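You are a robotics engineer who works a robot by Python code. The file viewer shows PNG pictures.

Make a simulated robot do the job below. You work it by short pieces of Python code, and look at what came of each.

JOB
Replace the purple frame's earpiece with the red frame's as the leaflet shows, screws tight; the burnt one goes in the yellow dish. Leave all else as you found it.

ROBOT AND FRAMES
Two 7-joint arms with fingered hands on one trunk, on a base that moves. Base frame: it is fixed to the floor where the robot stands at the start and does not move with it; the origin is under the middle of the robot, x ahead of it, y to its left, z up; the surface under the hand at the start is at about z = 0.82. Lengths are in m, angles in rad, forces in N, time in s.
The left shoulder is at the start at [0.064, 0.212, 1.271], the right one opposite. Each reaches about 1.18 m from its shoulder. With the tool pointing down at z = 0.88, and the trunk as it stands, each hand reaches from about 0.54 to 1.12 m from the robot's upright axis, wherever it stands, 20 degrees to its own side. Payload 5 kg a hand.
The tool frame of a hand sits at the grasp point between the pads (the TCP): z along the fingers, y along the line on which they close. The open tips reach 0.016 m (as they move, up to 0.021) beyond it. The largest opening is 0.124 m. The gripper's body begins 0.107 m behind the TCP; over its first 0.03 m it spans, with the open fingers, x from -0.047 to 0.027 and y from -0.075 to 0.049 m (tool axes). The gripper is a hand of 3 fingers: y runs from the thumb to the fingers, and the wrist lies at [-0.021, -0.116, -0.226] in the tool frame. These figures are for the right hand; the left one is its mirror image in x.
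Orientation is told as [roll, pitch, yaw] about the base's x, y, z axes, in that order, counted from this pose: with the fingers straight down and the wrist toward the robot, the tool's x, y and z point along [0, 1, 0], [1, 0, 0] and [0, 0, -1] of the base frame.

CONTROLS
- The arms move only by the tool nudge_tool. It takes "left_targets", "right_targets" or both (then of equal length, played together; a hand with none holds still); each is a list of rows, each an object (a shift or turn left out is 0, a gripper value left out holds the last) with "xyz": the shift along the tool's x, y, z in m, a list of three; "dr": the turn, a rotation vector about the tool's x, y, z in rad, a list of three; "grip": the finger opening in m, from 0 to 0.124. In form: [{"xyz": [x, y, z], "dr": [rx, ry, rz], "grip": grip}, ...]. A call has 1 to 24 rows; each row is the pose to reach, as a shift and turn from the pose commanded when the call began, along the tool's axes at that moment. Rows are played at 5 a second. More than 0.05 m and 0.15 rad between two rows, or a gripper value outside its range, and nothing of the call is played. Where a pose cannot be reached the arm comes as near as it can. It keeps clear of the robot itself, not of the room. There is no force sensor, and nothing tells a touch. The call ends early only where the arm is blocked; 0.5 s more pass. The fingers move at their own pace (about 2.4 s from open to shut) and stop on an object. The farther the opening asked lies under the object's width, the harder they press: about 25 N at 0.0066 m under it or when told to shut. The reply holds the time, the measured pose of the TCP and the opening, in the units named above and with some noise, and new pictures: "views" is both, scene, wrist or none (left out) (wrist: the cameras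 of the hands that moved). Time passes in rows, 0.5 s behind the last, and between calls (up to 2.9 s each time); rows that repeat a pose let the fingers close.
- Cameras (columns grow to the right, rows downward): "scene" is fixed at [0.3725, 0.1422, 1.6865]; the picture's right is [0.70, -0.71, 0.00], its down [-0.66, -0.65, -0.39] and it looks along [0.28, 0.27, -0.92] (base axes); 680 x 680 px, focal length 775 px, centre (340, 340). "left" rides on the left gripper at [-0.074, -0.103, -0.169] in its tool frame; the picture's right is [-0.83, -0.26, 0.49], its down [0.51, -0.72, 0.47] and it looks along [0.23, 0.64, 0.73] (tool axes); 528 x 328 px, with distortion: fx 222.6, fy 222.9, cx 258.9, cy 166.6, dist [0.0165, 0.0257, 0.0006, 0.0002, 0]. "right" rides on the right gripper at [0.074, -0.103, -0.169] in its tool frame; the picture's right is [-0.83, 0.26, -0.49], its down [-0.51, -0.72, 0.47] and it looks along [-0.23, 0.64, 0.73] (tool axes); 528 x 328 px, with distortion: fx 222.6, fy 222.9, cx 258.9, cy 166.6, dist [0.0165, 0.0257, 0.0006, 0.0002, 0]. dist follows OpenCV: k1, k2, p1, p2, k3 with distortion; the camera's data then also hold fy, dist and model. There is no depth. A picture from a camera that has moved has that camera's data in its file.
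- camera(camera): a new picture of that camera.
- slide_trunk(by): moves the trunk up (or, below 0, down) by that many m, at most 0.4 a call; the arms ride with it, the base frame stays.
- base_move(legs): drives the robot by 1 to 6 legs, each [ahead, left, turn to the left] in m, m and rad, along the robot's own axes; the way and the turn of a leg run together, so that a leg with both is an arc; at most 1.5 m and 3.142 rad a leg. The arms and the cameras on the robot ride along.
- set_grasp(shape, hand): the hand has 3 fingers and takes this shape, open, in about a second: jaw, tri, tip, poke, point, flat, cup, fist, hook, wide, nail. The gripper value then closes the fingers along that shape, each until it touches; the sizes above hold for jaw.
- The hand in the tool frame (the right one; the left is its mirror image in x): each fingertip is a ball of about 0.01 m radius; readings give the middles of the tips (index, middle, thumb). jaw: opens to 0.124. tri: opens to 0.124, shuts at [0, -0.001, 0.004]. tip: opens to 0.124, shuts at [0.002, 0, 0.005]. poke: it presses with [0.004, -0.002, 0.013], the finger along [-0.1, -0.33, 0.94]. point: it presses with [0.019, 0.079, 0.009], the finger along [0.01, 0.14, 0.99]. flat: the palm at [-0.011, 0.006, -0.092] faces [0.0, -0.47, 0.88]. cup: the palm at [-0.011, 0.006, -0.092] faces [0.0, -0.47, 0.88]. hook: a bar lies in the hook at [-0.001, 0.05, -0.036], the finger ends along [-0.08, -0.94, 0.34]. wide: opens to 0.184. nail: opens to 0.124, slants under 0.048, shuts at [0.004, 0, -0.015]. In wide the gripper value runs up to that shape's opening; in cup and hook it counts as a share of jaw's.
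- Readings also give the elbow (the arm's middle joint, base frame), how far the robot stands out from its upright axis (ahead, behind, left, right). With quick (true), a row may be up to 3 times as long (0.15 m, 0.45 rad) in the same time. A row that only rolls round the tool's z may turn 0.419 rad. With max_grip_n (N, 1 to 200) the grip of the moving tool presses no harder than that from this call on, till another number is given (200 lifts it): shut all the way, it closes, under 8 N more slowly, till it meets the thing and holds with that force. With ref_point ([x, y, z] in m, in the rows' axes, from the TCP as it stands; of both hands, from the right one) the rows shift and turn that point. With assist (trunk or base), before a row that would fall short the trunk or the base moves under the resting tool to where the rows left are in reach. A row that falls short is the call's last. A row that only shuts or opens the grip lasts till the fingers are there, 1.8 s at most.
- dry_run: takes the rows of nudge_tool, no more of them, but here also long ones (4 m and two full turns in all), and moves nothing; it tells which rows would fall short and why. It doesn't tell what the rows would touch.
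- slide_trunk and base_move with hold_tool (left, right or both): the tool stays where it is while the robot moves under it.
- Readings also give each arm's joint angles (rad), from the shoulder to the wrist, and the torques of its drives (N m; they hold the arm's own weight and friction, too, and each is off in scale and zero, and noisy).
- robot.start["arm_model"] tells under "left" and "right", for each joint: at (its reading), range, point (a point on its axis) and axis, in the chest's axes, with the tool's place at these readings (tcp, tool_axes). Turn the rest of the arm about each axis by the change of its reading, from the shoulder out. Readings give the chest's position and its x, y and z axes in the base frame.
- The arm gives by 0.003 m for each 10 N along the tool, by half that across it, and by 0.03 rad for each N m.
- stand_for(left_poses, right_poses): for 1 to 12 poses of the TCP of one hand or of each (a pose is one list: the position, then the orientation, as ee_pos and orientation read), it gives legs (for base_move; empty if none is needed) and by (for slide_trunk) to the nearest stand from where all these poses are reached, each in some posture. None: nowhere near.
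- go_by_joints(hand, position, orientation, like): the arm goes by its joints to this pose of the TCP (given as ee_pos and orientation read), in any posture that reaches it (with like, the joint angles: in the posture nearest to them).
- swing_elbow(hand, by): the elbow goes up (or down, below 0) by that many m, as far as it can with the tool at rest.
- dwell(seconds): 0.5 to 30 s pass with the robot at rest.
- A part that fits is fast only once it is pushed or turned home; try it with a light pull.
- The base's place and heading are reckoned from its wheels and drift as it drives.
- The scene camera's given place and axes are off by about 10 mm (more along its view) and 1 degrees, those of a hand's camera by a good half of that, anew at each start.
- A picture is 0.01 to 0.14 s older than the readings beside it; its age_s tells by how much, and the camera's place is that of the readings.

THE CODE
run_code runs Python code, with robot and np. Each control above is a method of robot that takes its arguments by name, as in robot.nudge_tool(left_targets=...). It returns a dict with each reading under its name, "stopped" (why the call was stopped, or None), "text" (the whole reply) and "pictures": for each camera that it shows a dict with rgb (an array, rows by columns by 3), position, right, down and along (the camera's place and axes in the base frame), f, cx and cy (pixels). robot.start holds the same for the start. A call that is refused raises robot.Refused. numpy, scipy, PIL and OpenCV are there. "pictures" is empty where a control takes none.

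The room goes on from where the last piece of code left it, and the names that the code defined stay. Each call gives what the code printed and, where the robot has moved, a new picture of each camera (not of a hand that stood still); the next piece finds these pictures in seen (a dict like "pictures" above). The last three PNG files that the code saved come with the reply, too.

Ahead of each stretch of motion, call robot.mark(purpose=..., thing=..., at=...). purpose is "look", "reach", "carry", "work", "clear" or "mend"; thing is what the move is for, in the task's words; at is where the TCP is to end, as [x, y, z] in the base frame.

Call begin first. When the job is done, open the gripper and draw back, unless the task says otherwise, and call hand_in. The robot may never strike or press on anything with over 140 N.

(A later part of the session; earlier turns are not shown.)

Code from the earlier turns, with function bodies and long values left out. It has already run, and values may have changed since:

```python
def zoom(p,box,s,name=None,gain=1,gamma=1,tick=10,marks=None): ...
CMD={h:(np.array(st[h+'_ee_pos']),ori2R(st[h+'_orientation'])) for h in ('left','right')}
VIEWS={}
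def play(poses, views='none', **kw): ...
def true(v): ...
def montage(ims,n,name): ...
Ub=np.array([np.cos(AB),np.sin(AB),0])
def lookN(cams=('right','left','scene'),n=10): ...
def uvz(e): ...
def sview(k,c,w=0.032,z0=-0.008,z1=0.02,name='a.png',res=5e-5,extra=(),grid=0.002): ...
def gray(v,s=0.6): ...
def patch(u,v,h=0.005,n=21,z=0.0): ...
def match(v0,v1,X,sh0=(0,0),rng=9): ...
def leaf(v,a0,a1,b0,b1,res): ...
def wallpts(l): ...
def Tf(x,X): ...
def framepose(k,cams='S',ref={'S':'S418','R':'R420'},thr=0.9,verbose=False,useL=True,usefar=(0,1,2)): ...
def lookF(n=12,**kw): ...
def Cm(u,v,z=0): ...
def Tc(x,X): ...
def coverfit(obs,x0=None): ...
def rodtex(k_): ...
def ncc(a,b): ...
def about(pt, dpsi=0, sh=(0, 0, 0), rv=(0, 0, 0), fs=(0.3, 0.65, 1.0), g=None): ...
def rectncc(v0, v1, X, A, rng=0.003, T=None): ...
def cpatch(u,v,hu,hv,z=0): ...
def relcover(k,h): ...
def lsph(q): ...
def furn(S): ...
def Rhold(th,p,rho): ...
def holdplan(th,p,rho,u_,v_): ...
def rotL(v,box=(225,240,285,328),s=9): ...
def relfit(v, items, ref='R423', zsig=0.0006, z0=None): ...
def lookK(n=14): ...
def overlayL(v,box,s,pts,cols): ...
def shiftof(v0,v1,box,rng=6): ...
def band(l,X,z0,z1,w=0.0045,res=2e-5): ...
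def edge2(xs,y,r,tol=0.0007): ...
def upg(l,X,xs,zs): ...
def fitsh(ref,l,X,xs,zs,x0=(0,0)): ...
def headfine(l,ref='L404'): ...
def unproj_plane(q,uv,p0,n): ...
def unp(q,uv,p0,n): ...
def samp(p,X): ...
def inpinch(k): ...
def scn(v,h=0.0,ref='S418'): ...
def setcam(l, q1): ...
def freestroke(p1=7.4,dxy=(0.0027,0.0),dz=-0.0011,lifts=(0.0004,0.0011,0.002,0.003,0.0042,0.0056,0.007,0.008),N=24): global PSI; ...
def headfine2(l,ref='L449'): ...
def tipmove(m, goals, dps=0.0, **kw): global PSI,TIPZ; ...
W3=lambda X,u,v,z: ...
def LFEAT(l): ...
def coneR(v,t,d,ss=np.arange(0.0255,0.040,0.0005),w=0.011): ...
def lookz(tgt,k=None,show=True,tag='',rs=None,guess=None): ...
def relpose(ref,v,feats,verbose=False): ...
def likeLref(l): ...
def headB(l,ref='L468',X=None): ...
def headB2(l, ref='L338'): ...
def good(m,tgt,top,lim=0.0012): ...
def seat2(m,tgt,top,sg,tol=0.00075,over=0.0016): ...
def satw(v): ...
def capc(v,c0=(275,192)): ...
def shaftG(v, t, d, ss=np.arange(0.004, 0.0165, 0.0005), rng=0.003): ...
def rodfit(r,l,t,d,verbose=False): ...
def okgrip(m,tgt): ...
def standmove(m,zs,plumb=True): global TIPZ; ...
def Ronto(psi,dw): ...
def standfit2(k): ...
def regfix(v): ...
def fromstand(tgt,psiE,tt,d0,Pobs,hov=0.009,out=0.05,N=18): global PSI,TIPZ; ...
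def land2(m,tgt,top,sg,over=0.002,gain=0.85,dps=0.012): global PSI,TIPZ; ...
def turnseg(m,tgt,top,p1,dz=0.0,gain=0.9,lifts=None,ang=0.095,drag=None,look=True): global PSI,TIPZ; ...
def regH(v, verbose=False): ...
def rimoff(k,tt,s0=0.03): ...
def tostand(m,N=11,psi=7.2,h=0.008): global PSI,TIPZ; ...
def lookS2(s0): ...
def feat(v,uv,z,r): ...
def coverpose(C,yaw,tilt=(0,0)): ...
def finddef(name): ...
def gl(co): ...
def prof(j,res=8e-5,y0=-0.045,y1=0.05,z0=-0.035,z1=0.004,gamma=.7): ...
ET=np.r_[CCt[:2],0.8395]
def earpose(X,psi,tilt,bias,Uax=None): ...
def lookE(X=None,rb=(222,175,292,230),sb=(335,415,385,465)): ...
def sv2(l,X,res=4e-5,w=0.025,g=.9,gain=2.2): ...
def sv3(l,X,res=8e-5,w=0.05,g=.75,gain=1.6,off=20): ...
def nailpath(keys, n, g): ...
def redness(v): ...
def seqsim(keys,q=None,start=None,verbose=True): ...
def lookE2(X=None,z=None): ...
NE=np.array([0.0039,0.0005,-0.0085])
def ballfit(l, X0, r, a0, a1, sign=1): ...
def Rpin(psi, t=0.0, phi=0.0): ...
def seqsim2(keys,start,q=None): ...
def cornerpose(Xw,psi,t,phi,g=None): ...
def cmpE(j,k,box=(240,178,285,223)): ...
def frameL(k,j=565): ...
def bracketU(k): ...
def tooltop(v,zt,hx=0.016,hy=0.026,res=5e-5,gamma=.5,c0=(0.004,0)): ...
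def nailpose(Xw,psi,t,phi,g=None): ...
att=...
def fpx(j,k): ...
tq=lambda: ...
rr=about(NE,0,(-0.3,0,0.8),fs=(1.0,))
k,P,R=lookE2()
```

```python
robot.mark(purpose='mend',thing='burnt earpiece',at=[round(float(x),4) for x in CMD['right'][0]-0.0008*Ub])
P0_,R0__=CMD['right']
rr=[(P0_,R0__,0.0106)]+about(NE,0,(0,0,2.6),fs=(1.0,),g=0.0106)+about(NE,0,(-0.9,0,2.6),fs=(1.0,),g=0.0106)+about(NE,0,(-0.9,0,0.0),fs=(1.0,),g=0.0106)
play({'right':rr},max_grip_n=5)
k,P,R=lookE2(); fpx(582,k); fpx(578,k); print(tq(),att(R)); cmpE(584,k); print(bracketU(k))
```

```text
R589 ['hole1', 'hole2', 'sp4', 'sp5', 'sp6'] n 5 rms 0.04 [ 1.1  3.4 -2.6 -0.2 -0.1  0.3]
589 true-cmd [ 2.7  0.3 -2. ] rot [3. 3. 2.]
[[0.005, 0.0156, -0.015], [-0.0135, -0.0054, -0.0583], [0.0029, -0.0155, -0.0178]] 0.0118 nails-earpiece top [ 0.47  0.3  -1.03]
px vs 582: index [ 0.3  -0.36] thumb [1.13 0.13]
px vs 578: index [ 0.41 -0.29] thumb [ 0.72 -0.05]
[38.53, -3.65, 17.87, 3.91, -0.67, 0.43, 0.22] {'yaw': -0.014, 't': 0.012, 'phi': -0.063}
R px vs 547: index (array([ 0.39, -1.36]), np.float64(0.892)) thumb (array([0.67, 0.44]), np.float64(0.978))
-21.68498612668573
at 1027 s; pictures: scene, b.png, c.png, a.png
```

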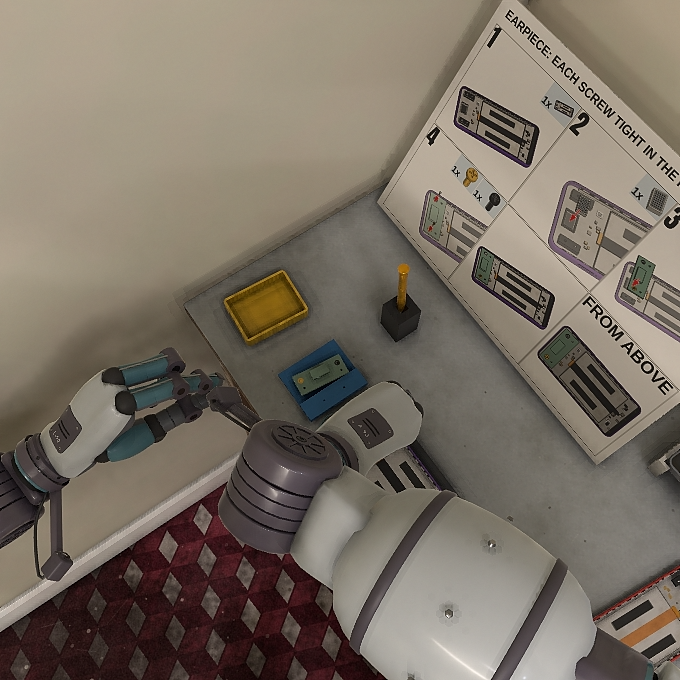

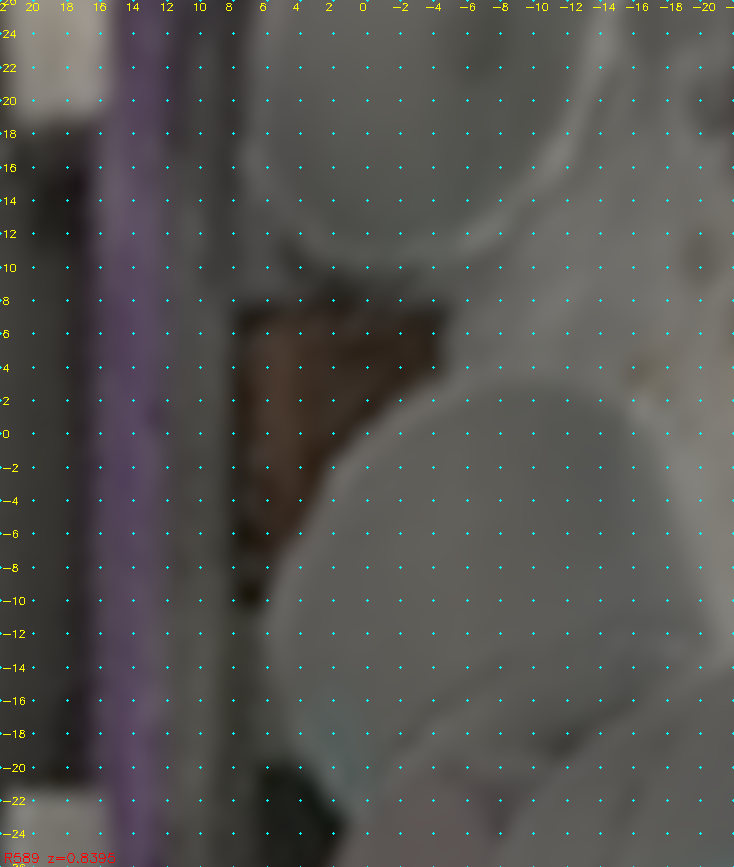

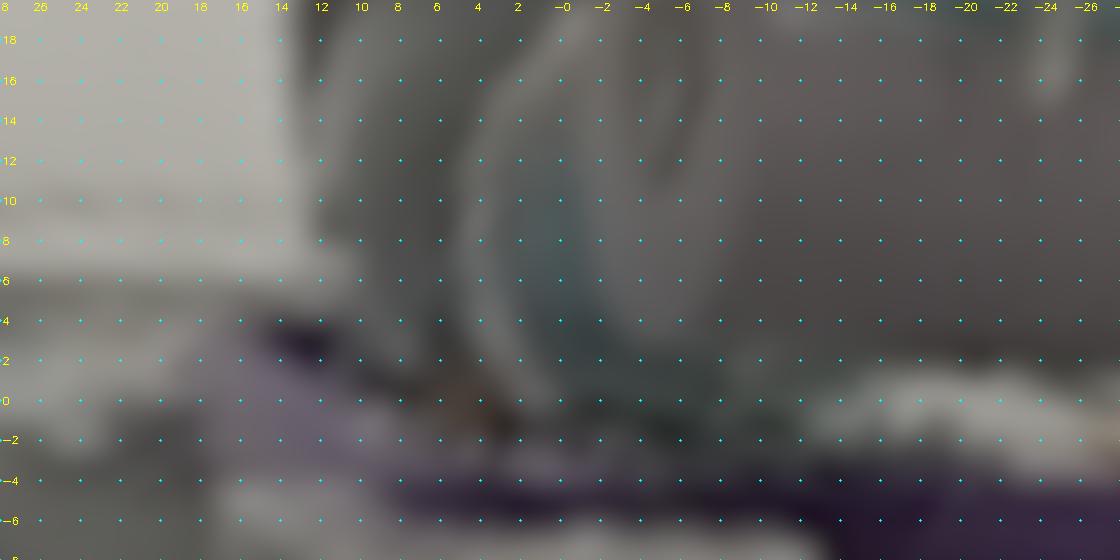

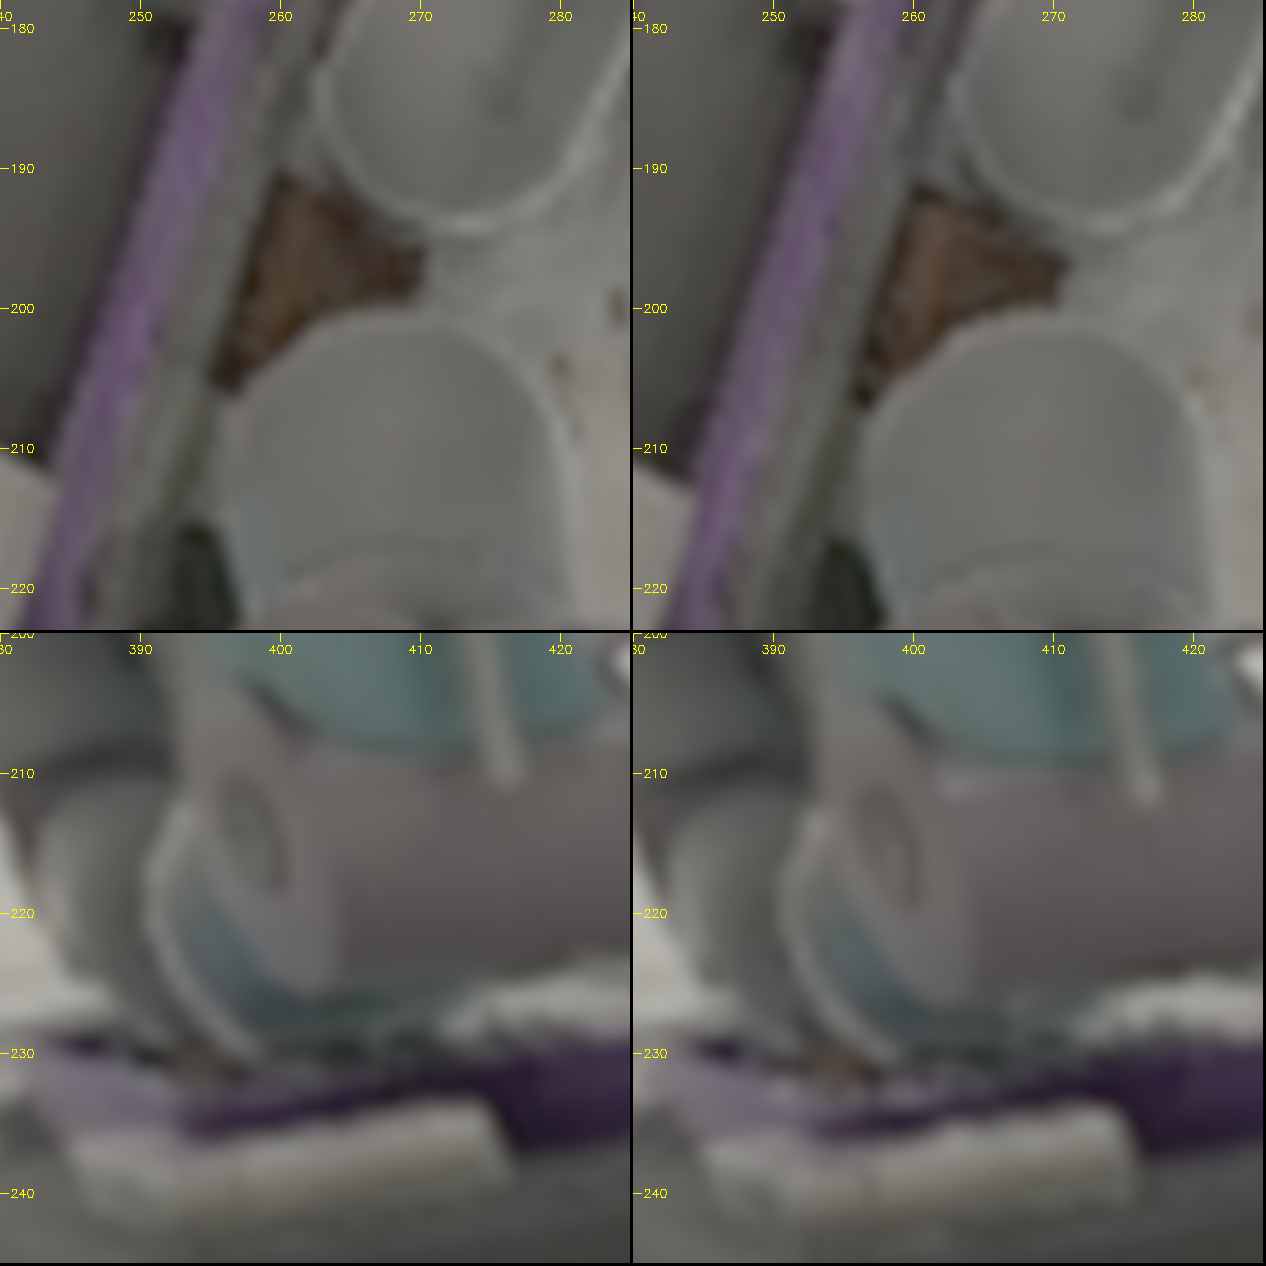

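```python
rr=about(NE,0,(0,0,2.6),fs=(1.0,),g=0.0106)+about(NE,0,(-1.0,0.2,3.0),fs=(1.0,),g=0.0106)
play({'right':rr})
k,P,R=lookE2(); fpx(582,k); fpx(578,k); print(tq(),att(R)); cmpE(582,k); print(bracketU(k))
```

```text
R590 ['hole1', 'hole2', 'sp4', 'sp6'] n 4 rms 0.04 [ 0.6  3.3 -2.6 -0.2 -0.   0.3]
590 true-cmd [ 2.2  0.6 -2.9] rot [3. 3. 2.]
[[0.0043, 0.0166, -0.0143], [-0.0127, -0.0044, -0.057], [0.0033, -0.0158, -0.0154]] 0.0095 nails-earpiece top [-1.08  0.75  1.07]
px vs 582: index [-0.16 -0.05] thumb [-0.37  0.41]
px vs 578: index [-0.06  0.03] thumb [-0.89  0.32]
[38.45, -4.49, 18.26, 2.08, -1.1, 0.44, 0.3] {'yaw': -0.014, 't': 0.012, 'phi': -0.063}
R px vs 547: index (array([ 0.08, -1.17]), np.float64(0.928)) thumb (array([-0.88,  0.9 ]), np.float64(0.973))
-21.706736814828396
at 1028 s; pictures: scene, b.png, c.png, a.png
```

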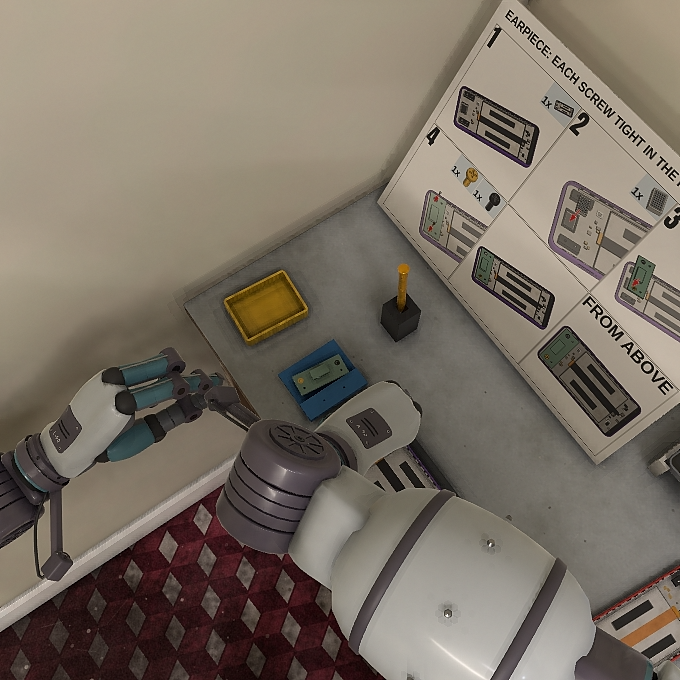

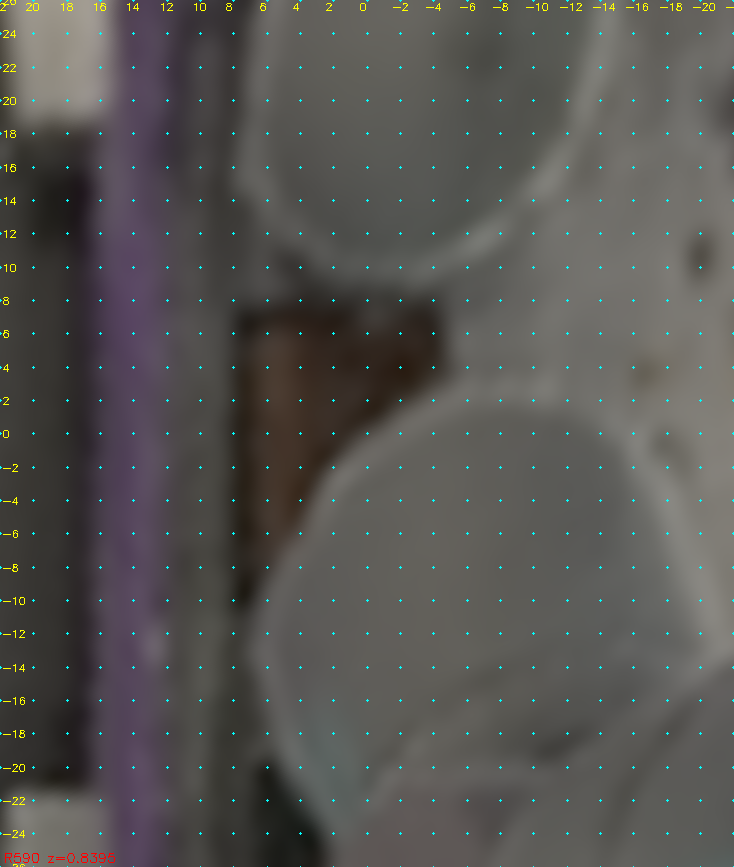

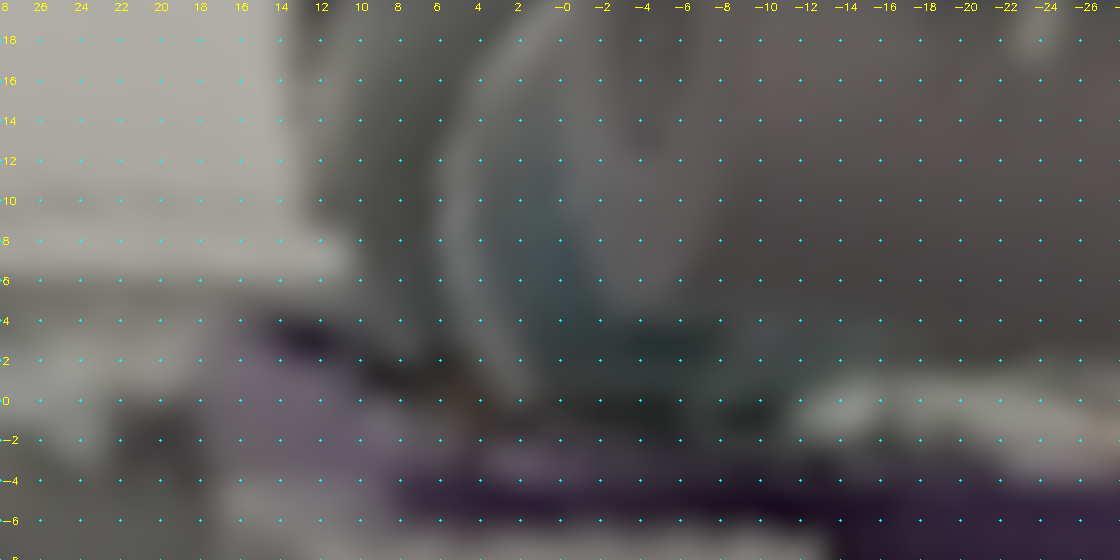

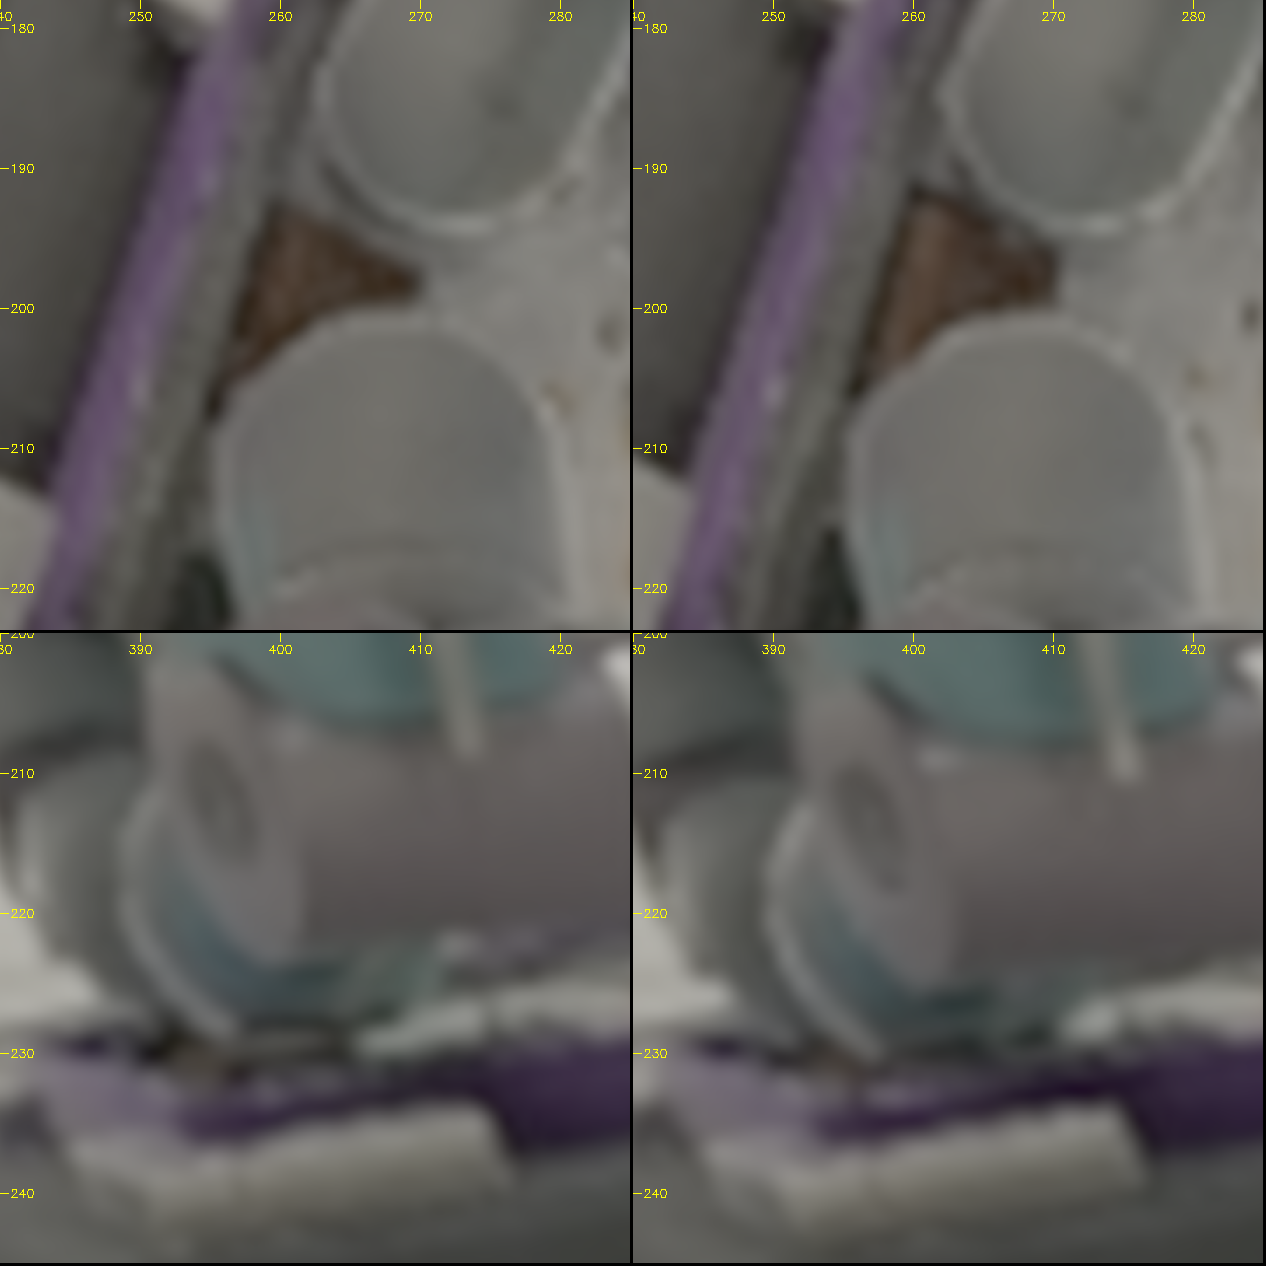

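```python
play({'right':about(NE,0,(0.7,0.1,-2.7),fs=(0.6,1.0,),g=0.0106)})
k,P,R=lookE2(); fpx(582,k); fpx(578,k); print(tq(),att(R)); cmpE(584,k); print(bracketU(k))
```

```text
R591 ['hole1', 'hole2', 'sp2', 'sp4', 'sp5', 'sp6'] n 6 rms 0.09 [ 1.   3.2 -2.5 -0.1  0.3 -0.7]
591 true-cmd [ 1.7  0.5 -1. ] rot [4. 3. 2.]
[[0.0057, 0.0158, -0.014], [-0.0127, -0.0044, -0.057], [0.0033, -0.0158, -0.0154]] 0.0102 nails-earpiece top [-0.82  0.6   0.32]
px vs 582: index [-0.08 -0.14] thumb [-0.25  0.34]
px vs 578: index [ 0.02 -0.04] thumb [-0.76  0.26]
[37.03, -3.03, 16.79, 2.46, -0.62, 0.47, 0.19] {'yaw': -0.014, 't': 0.012, 'phi': -0.063}
R px vs 547: index (array([ 0.11, -1.2 ]), np.float64(0.913)) thumb (array([-0.79,  0.82]), np.float64(0.97))
-21.808361117254
at 1029 s; pictures: scene, b.png, c.png, a.png
```

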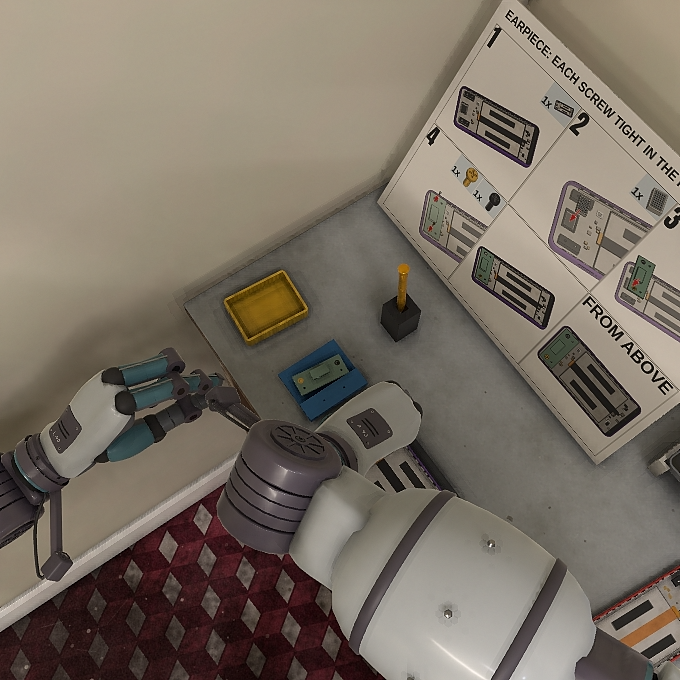

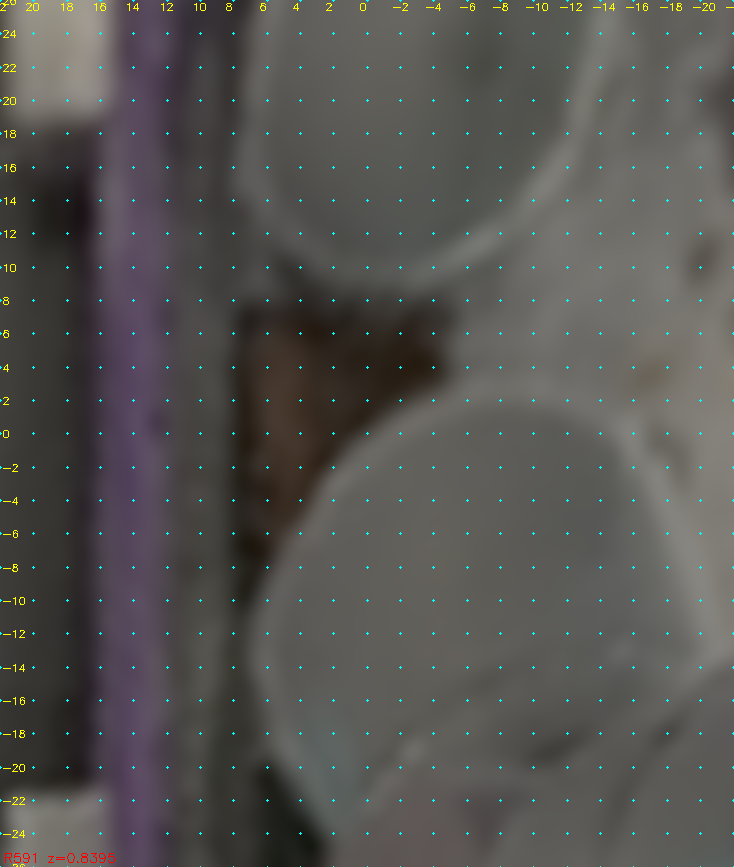

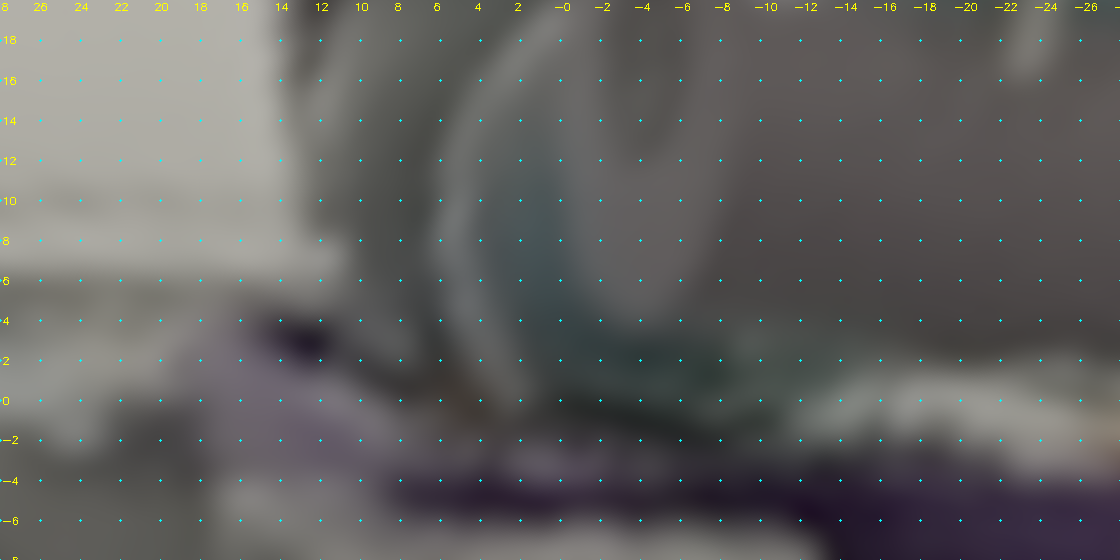

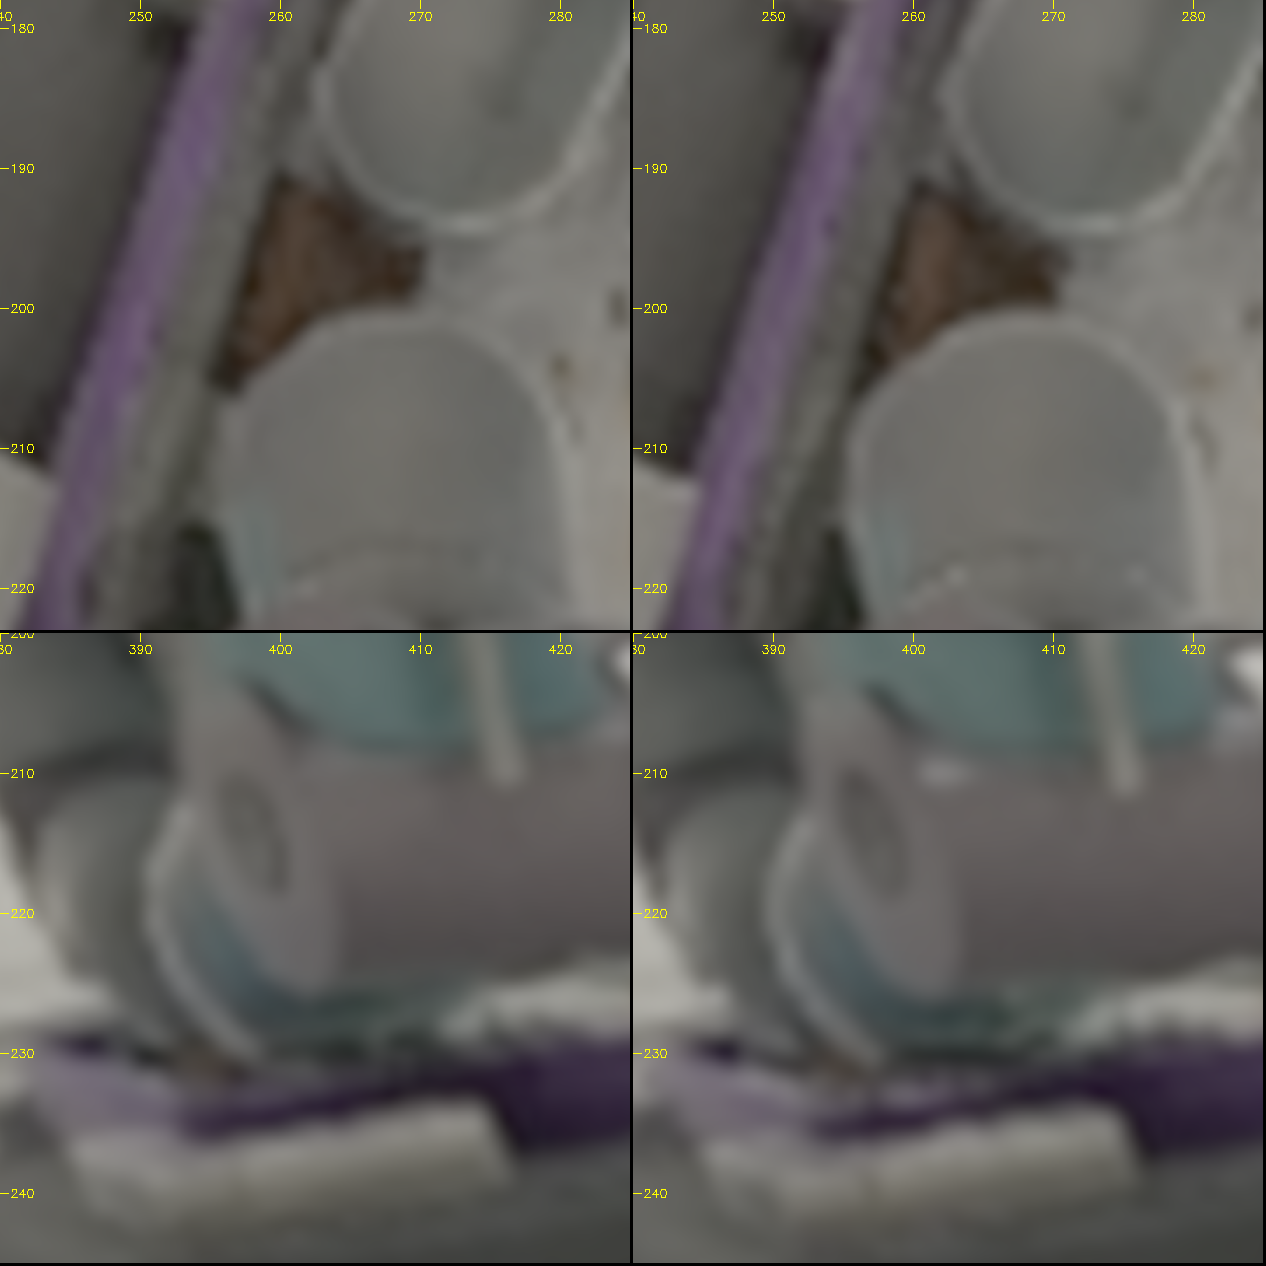

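```python
robot.mark(purpose='work',thing='burnt earpiece',at=[round(float(x),4) for x in CMD['right'][0]])
P0_,R0__=CMD['right']; play({'right':[(P0_,R0__,0.0)]},max_grip_n=2)
k,P,R=lookE2(); fpx(582,k); fpx(591,k); print(tq(),att(R)); cmpE(591,k); print(bracketU(k))
```

```text
R592 ['hole1', 'hole2', 'sp4', 'sp5', 'sp6'] n 5 rms 0.06 [ 1.3  3.3 -2.3 -0.   0.1 -0.2]
592 true-cmd [ 1.9  0.4 -1.9] rot [4. 3. 2.]
[[0.0064, 0.0089, -0.0146], [-0.0138, -0.0037, -0.0593], [0.0031, -0.0143, -0.0171]] 0.0039 nails-earpiece top [-0.61  0.58 -0.55]
px vs 582: index [-1.4   4.29] thumb [ 0.88 -1.3 ]
px vs 591: index [-1.18  4.31] thumb [ 1.12 -1.68]
[36.96, -3.87, 16.62, 1.75, -0.98, 0.53, 0.18] {'yaw': -0.014, 't': 0.011, 'phi': -0.063}
R px vs 547: index (array([-0.97,  3.08]), np.float64(0.924)) thumb (array([ 0.24, -0.82]), np.float64(0.944))
-21.496192078950553
at 1030 s; pictures: scene, right, b.png, c.png, a.png
```

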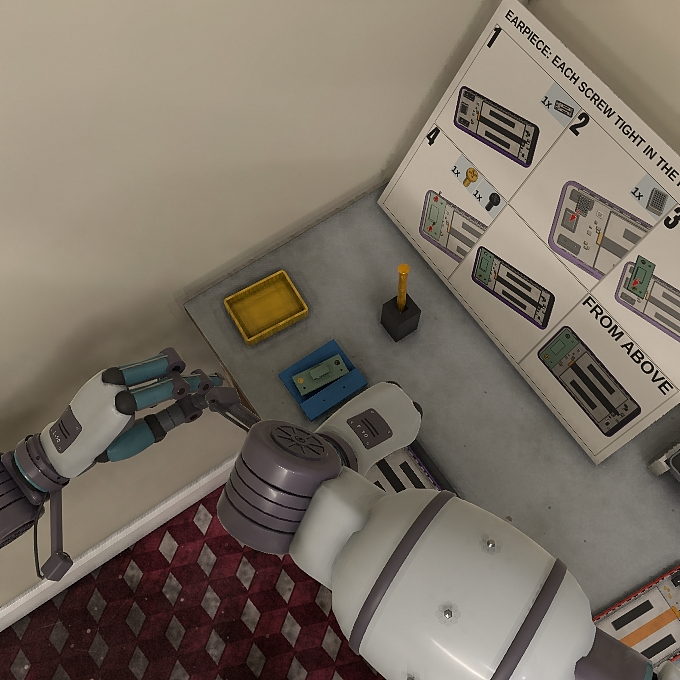

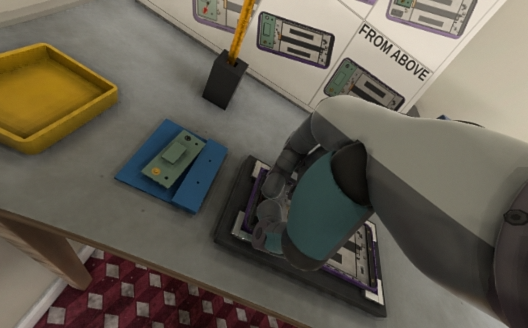

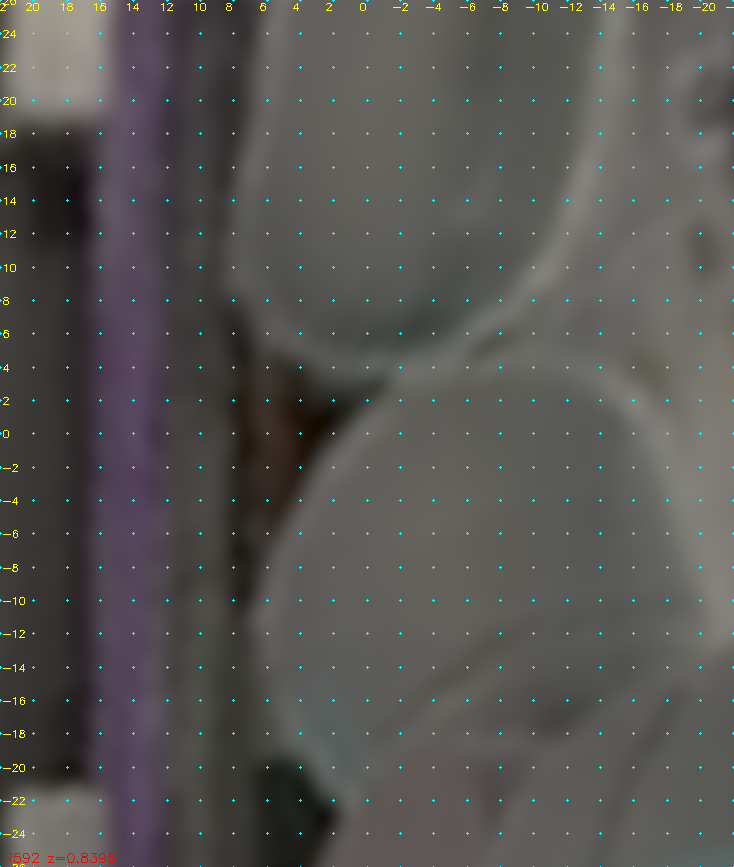

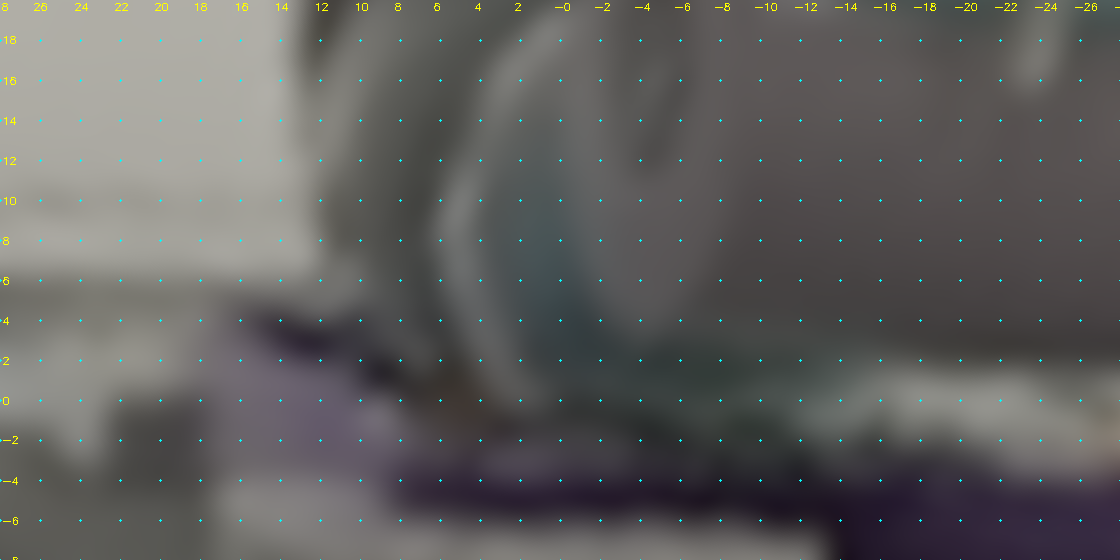

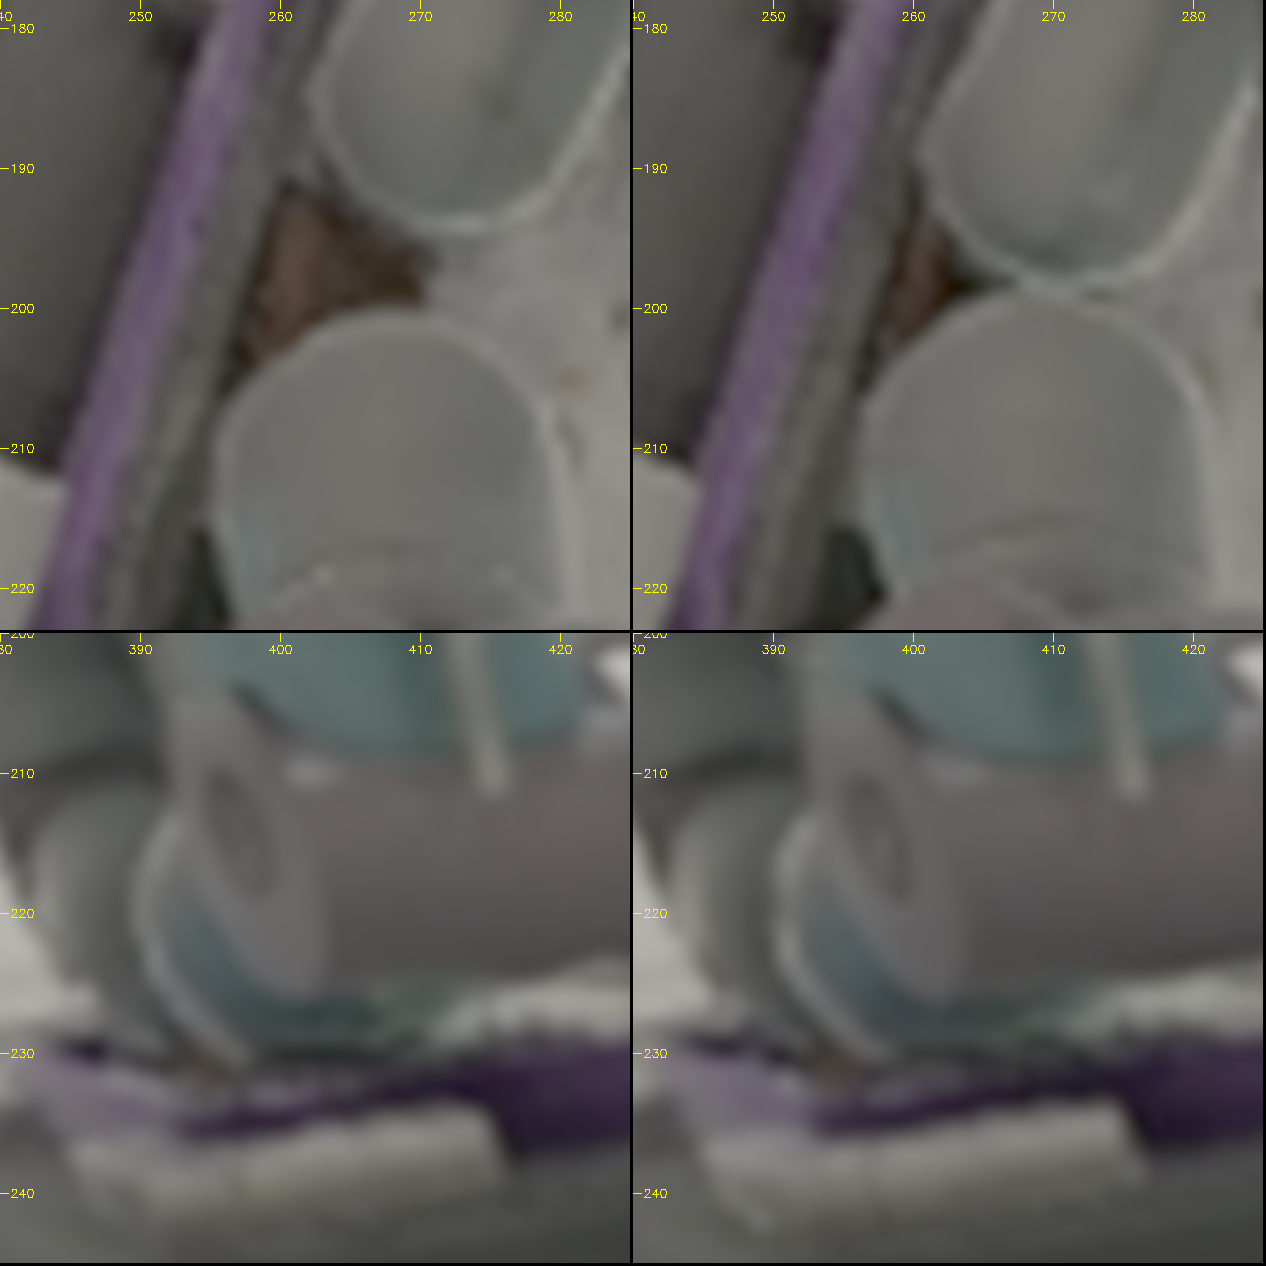

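```python
montage([zoom(VIEWS['L%d'%i],(350,120,450,245),6,gamma=.55) for i in (582,584,589)],3,'a.png')
for k in (583,584,585,586,587,588,589,590,591,592):
    P_,R_=true('R%d'%k); s={nm:shiftof('L582','L%d'%k,b,rng=5)[0] for nm,b in dict(bracket=(386,236,416,244),palm=(358,125,400,165),index=(379,206,390,227),thumb=(392,204,424,222),wall=(404,231,425,237)).items()}
    print(k,uvz(P_+R_@NE-ET),*['%s %s'%(nm,np.round(v-s['bracket'],2)) for nm,v in s.items() if nm!='bracket'])
```

```text
583 [-0.81  0.01 -0.05] palm [2.   1.49] index [1.39 0.79] thumb [2.43 1.91] wall [ 0.17 -0.08]
584 [-0.85 -0.02 -0.03] palm [2.12 1.51] index [1.51 0.79] thumb [2.6 1.9] wall [ 0.29 -0.06]
585 [ 0.45  0.21 -0.76] palm [1.95 2.58] index [1.42 1.07] thumb [2.06 2.38] wall [-0.02  0.12]
586 [ 0.74  0.55 -0.58] palm [1.54 2.84] index [1.08 1.25] thumb [1.95 2.62] wall [-0.07  0.13]
587 [ 0.7   0.57 -0.45] palm [1.67 2.75] index [1.22 1.18] thumb [2.03 2.25] wall [ 0.11 -0.01]
588 [ 0.38  0.42 -0.99] palm [1.97 2.9 ] index [1.27 1.15] thumb [2.23 2.6 ] wall [ 0.15 -0.08]
589 [ 0.47  0.3  -1.03] palm [1.77 2.65] index [1.08 1.1 ] thumb [2.54 2.59] wall [-0.07 -0.02]
590 [-1.08  0.75  1.07] palm [0.74 0.8 ] index [0.55 0.57] thumb [1.2  1.31] wall [ 0.01 -0.05]
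591 [-0.82  0.6   0.32] palm [1.32 1.66] index [0.84 1.  ] thumb [1.51 1.95] wall [-0.01  0.01]
592 [-0.61  0.58 -0.55] palm [1.86 2.53] index [1.24 1.12] thumb [1.87 2.47] wall [0.08 0.07]
at 1030 s; pictures: a.png
```

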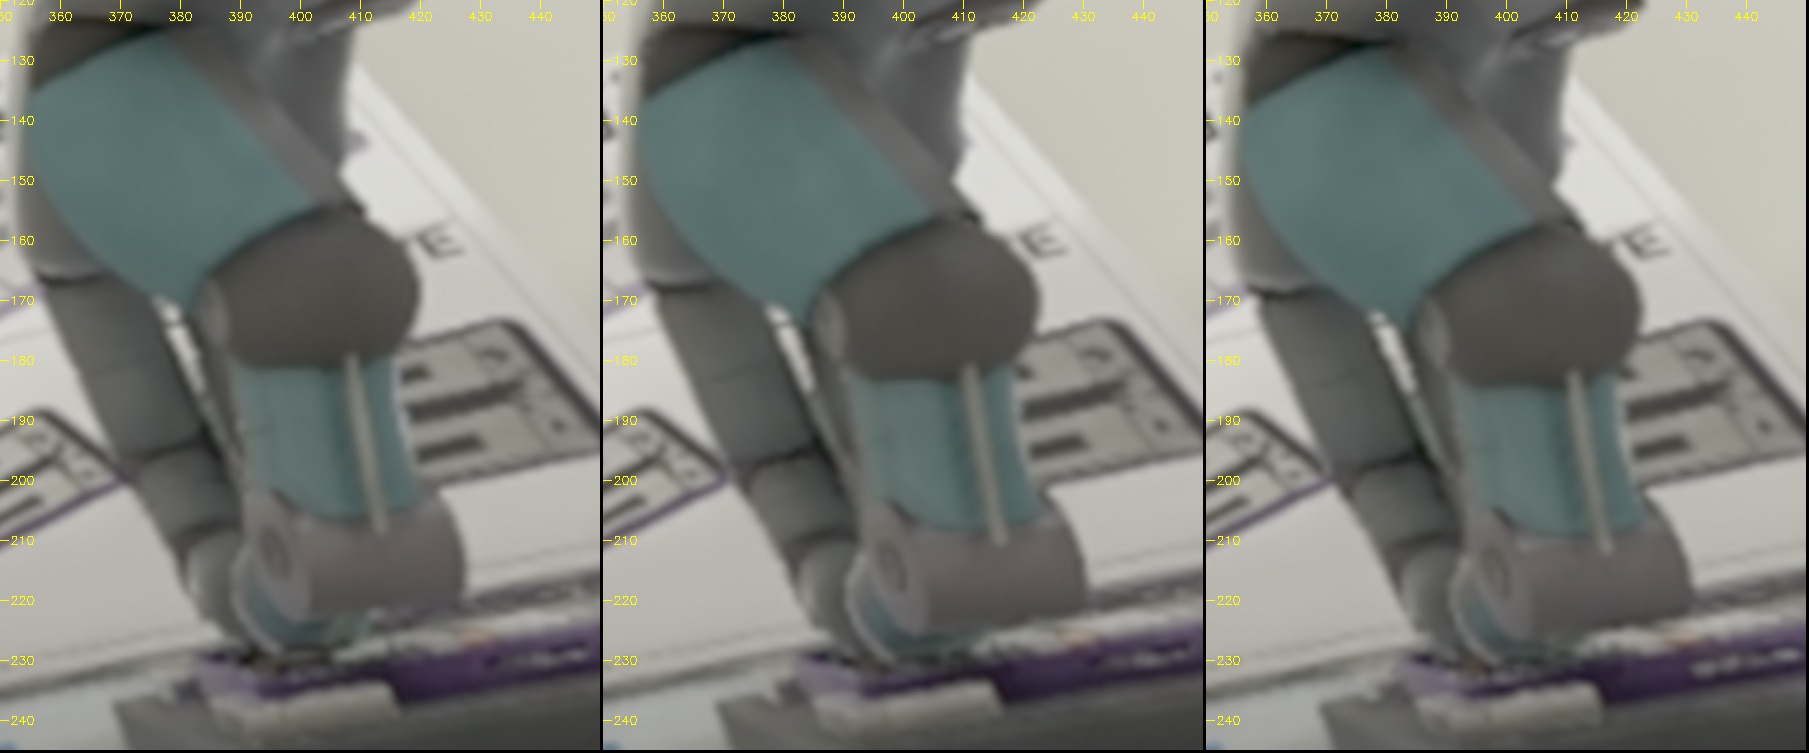

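```python
robot.mark(purpose='mend',thing='burnt earpiece',at=[round(float(x),4) for x in CMD['right'][0]+0.0012*Ub])
rr=about(NE,0,(0.3,0,2.0),fs=(1.0,),g=0.0108)+about(NE,0,(1.1,0,3.2),rv=(0,0.015,0),fs=(1.0,1.0,1.0),g=0.0108)
play({'right':rr},max_grip_n=5)
k,P,R=lookE2(); fpx(582,k); print(tq(),att(R))
```

```text
R593 ['hole1', 'hole2', 'sp4', 'sp5', 'sp6'] n 5 rms 0.04 [ 0.9  3.6 -2.9 -0.2 -0.1  0.6]
593 true-cmd [ 1.4  0.6 -2.5] rot [1. 0. 3.]
[[0.0046, 0.0158, -0.0141], [-0.0125, -0.0039, -0.0567], [0.0032, -0.0165, -0.0167]] 0.01 nails-earpiece top [-0.06  0.67  2.03]
px vs 582: index [0.14 0.08] thumb [0.73 0.17]
[39.23, -3.42, 18.34, 4.15, -1.22, 0.5, 0.37] {'yaw': -0.014, 't': 0.0, 'phi': -0.06}
at 1031 s; pictures: scene, right, b.png, c.png
```

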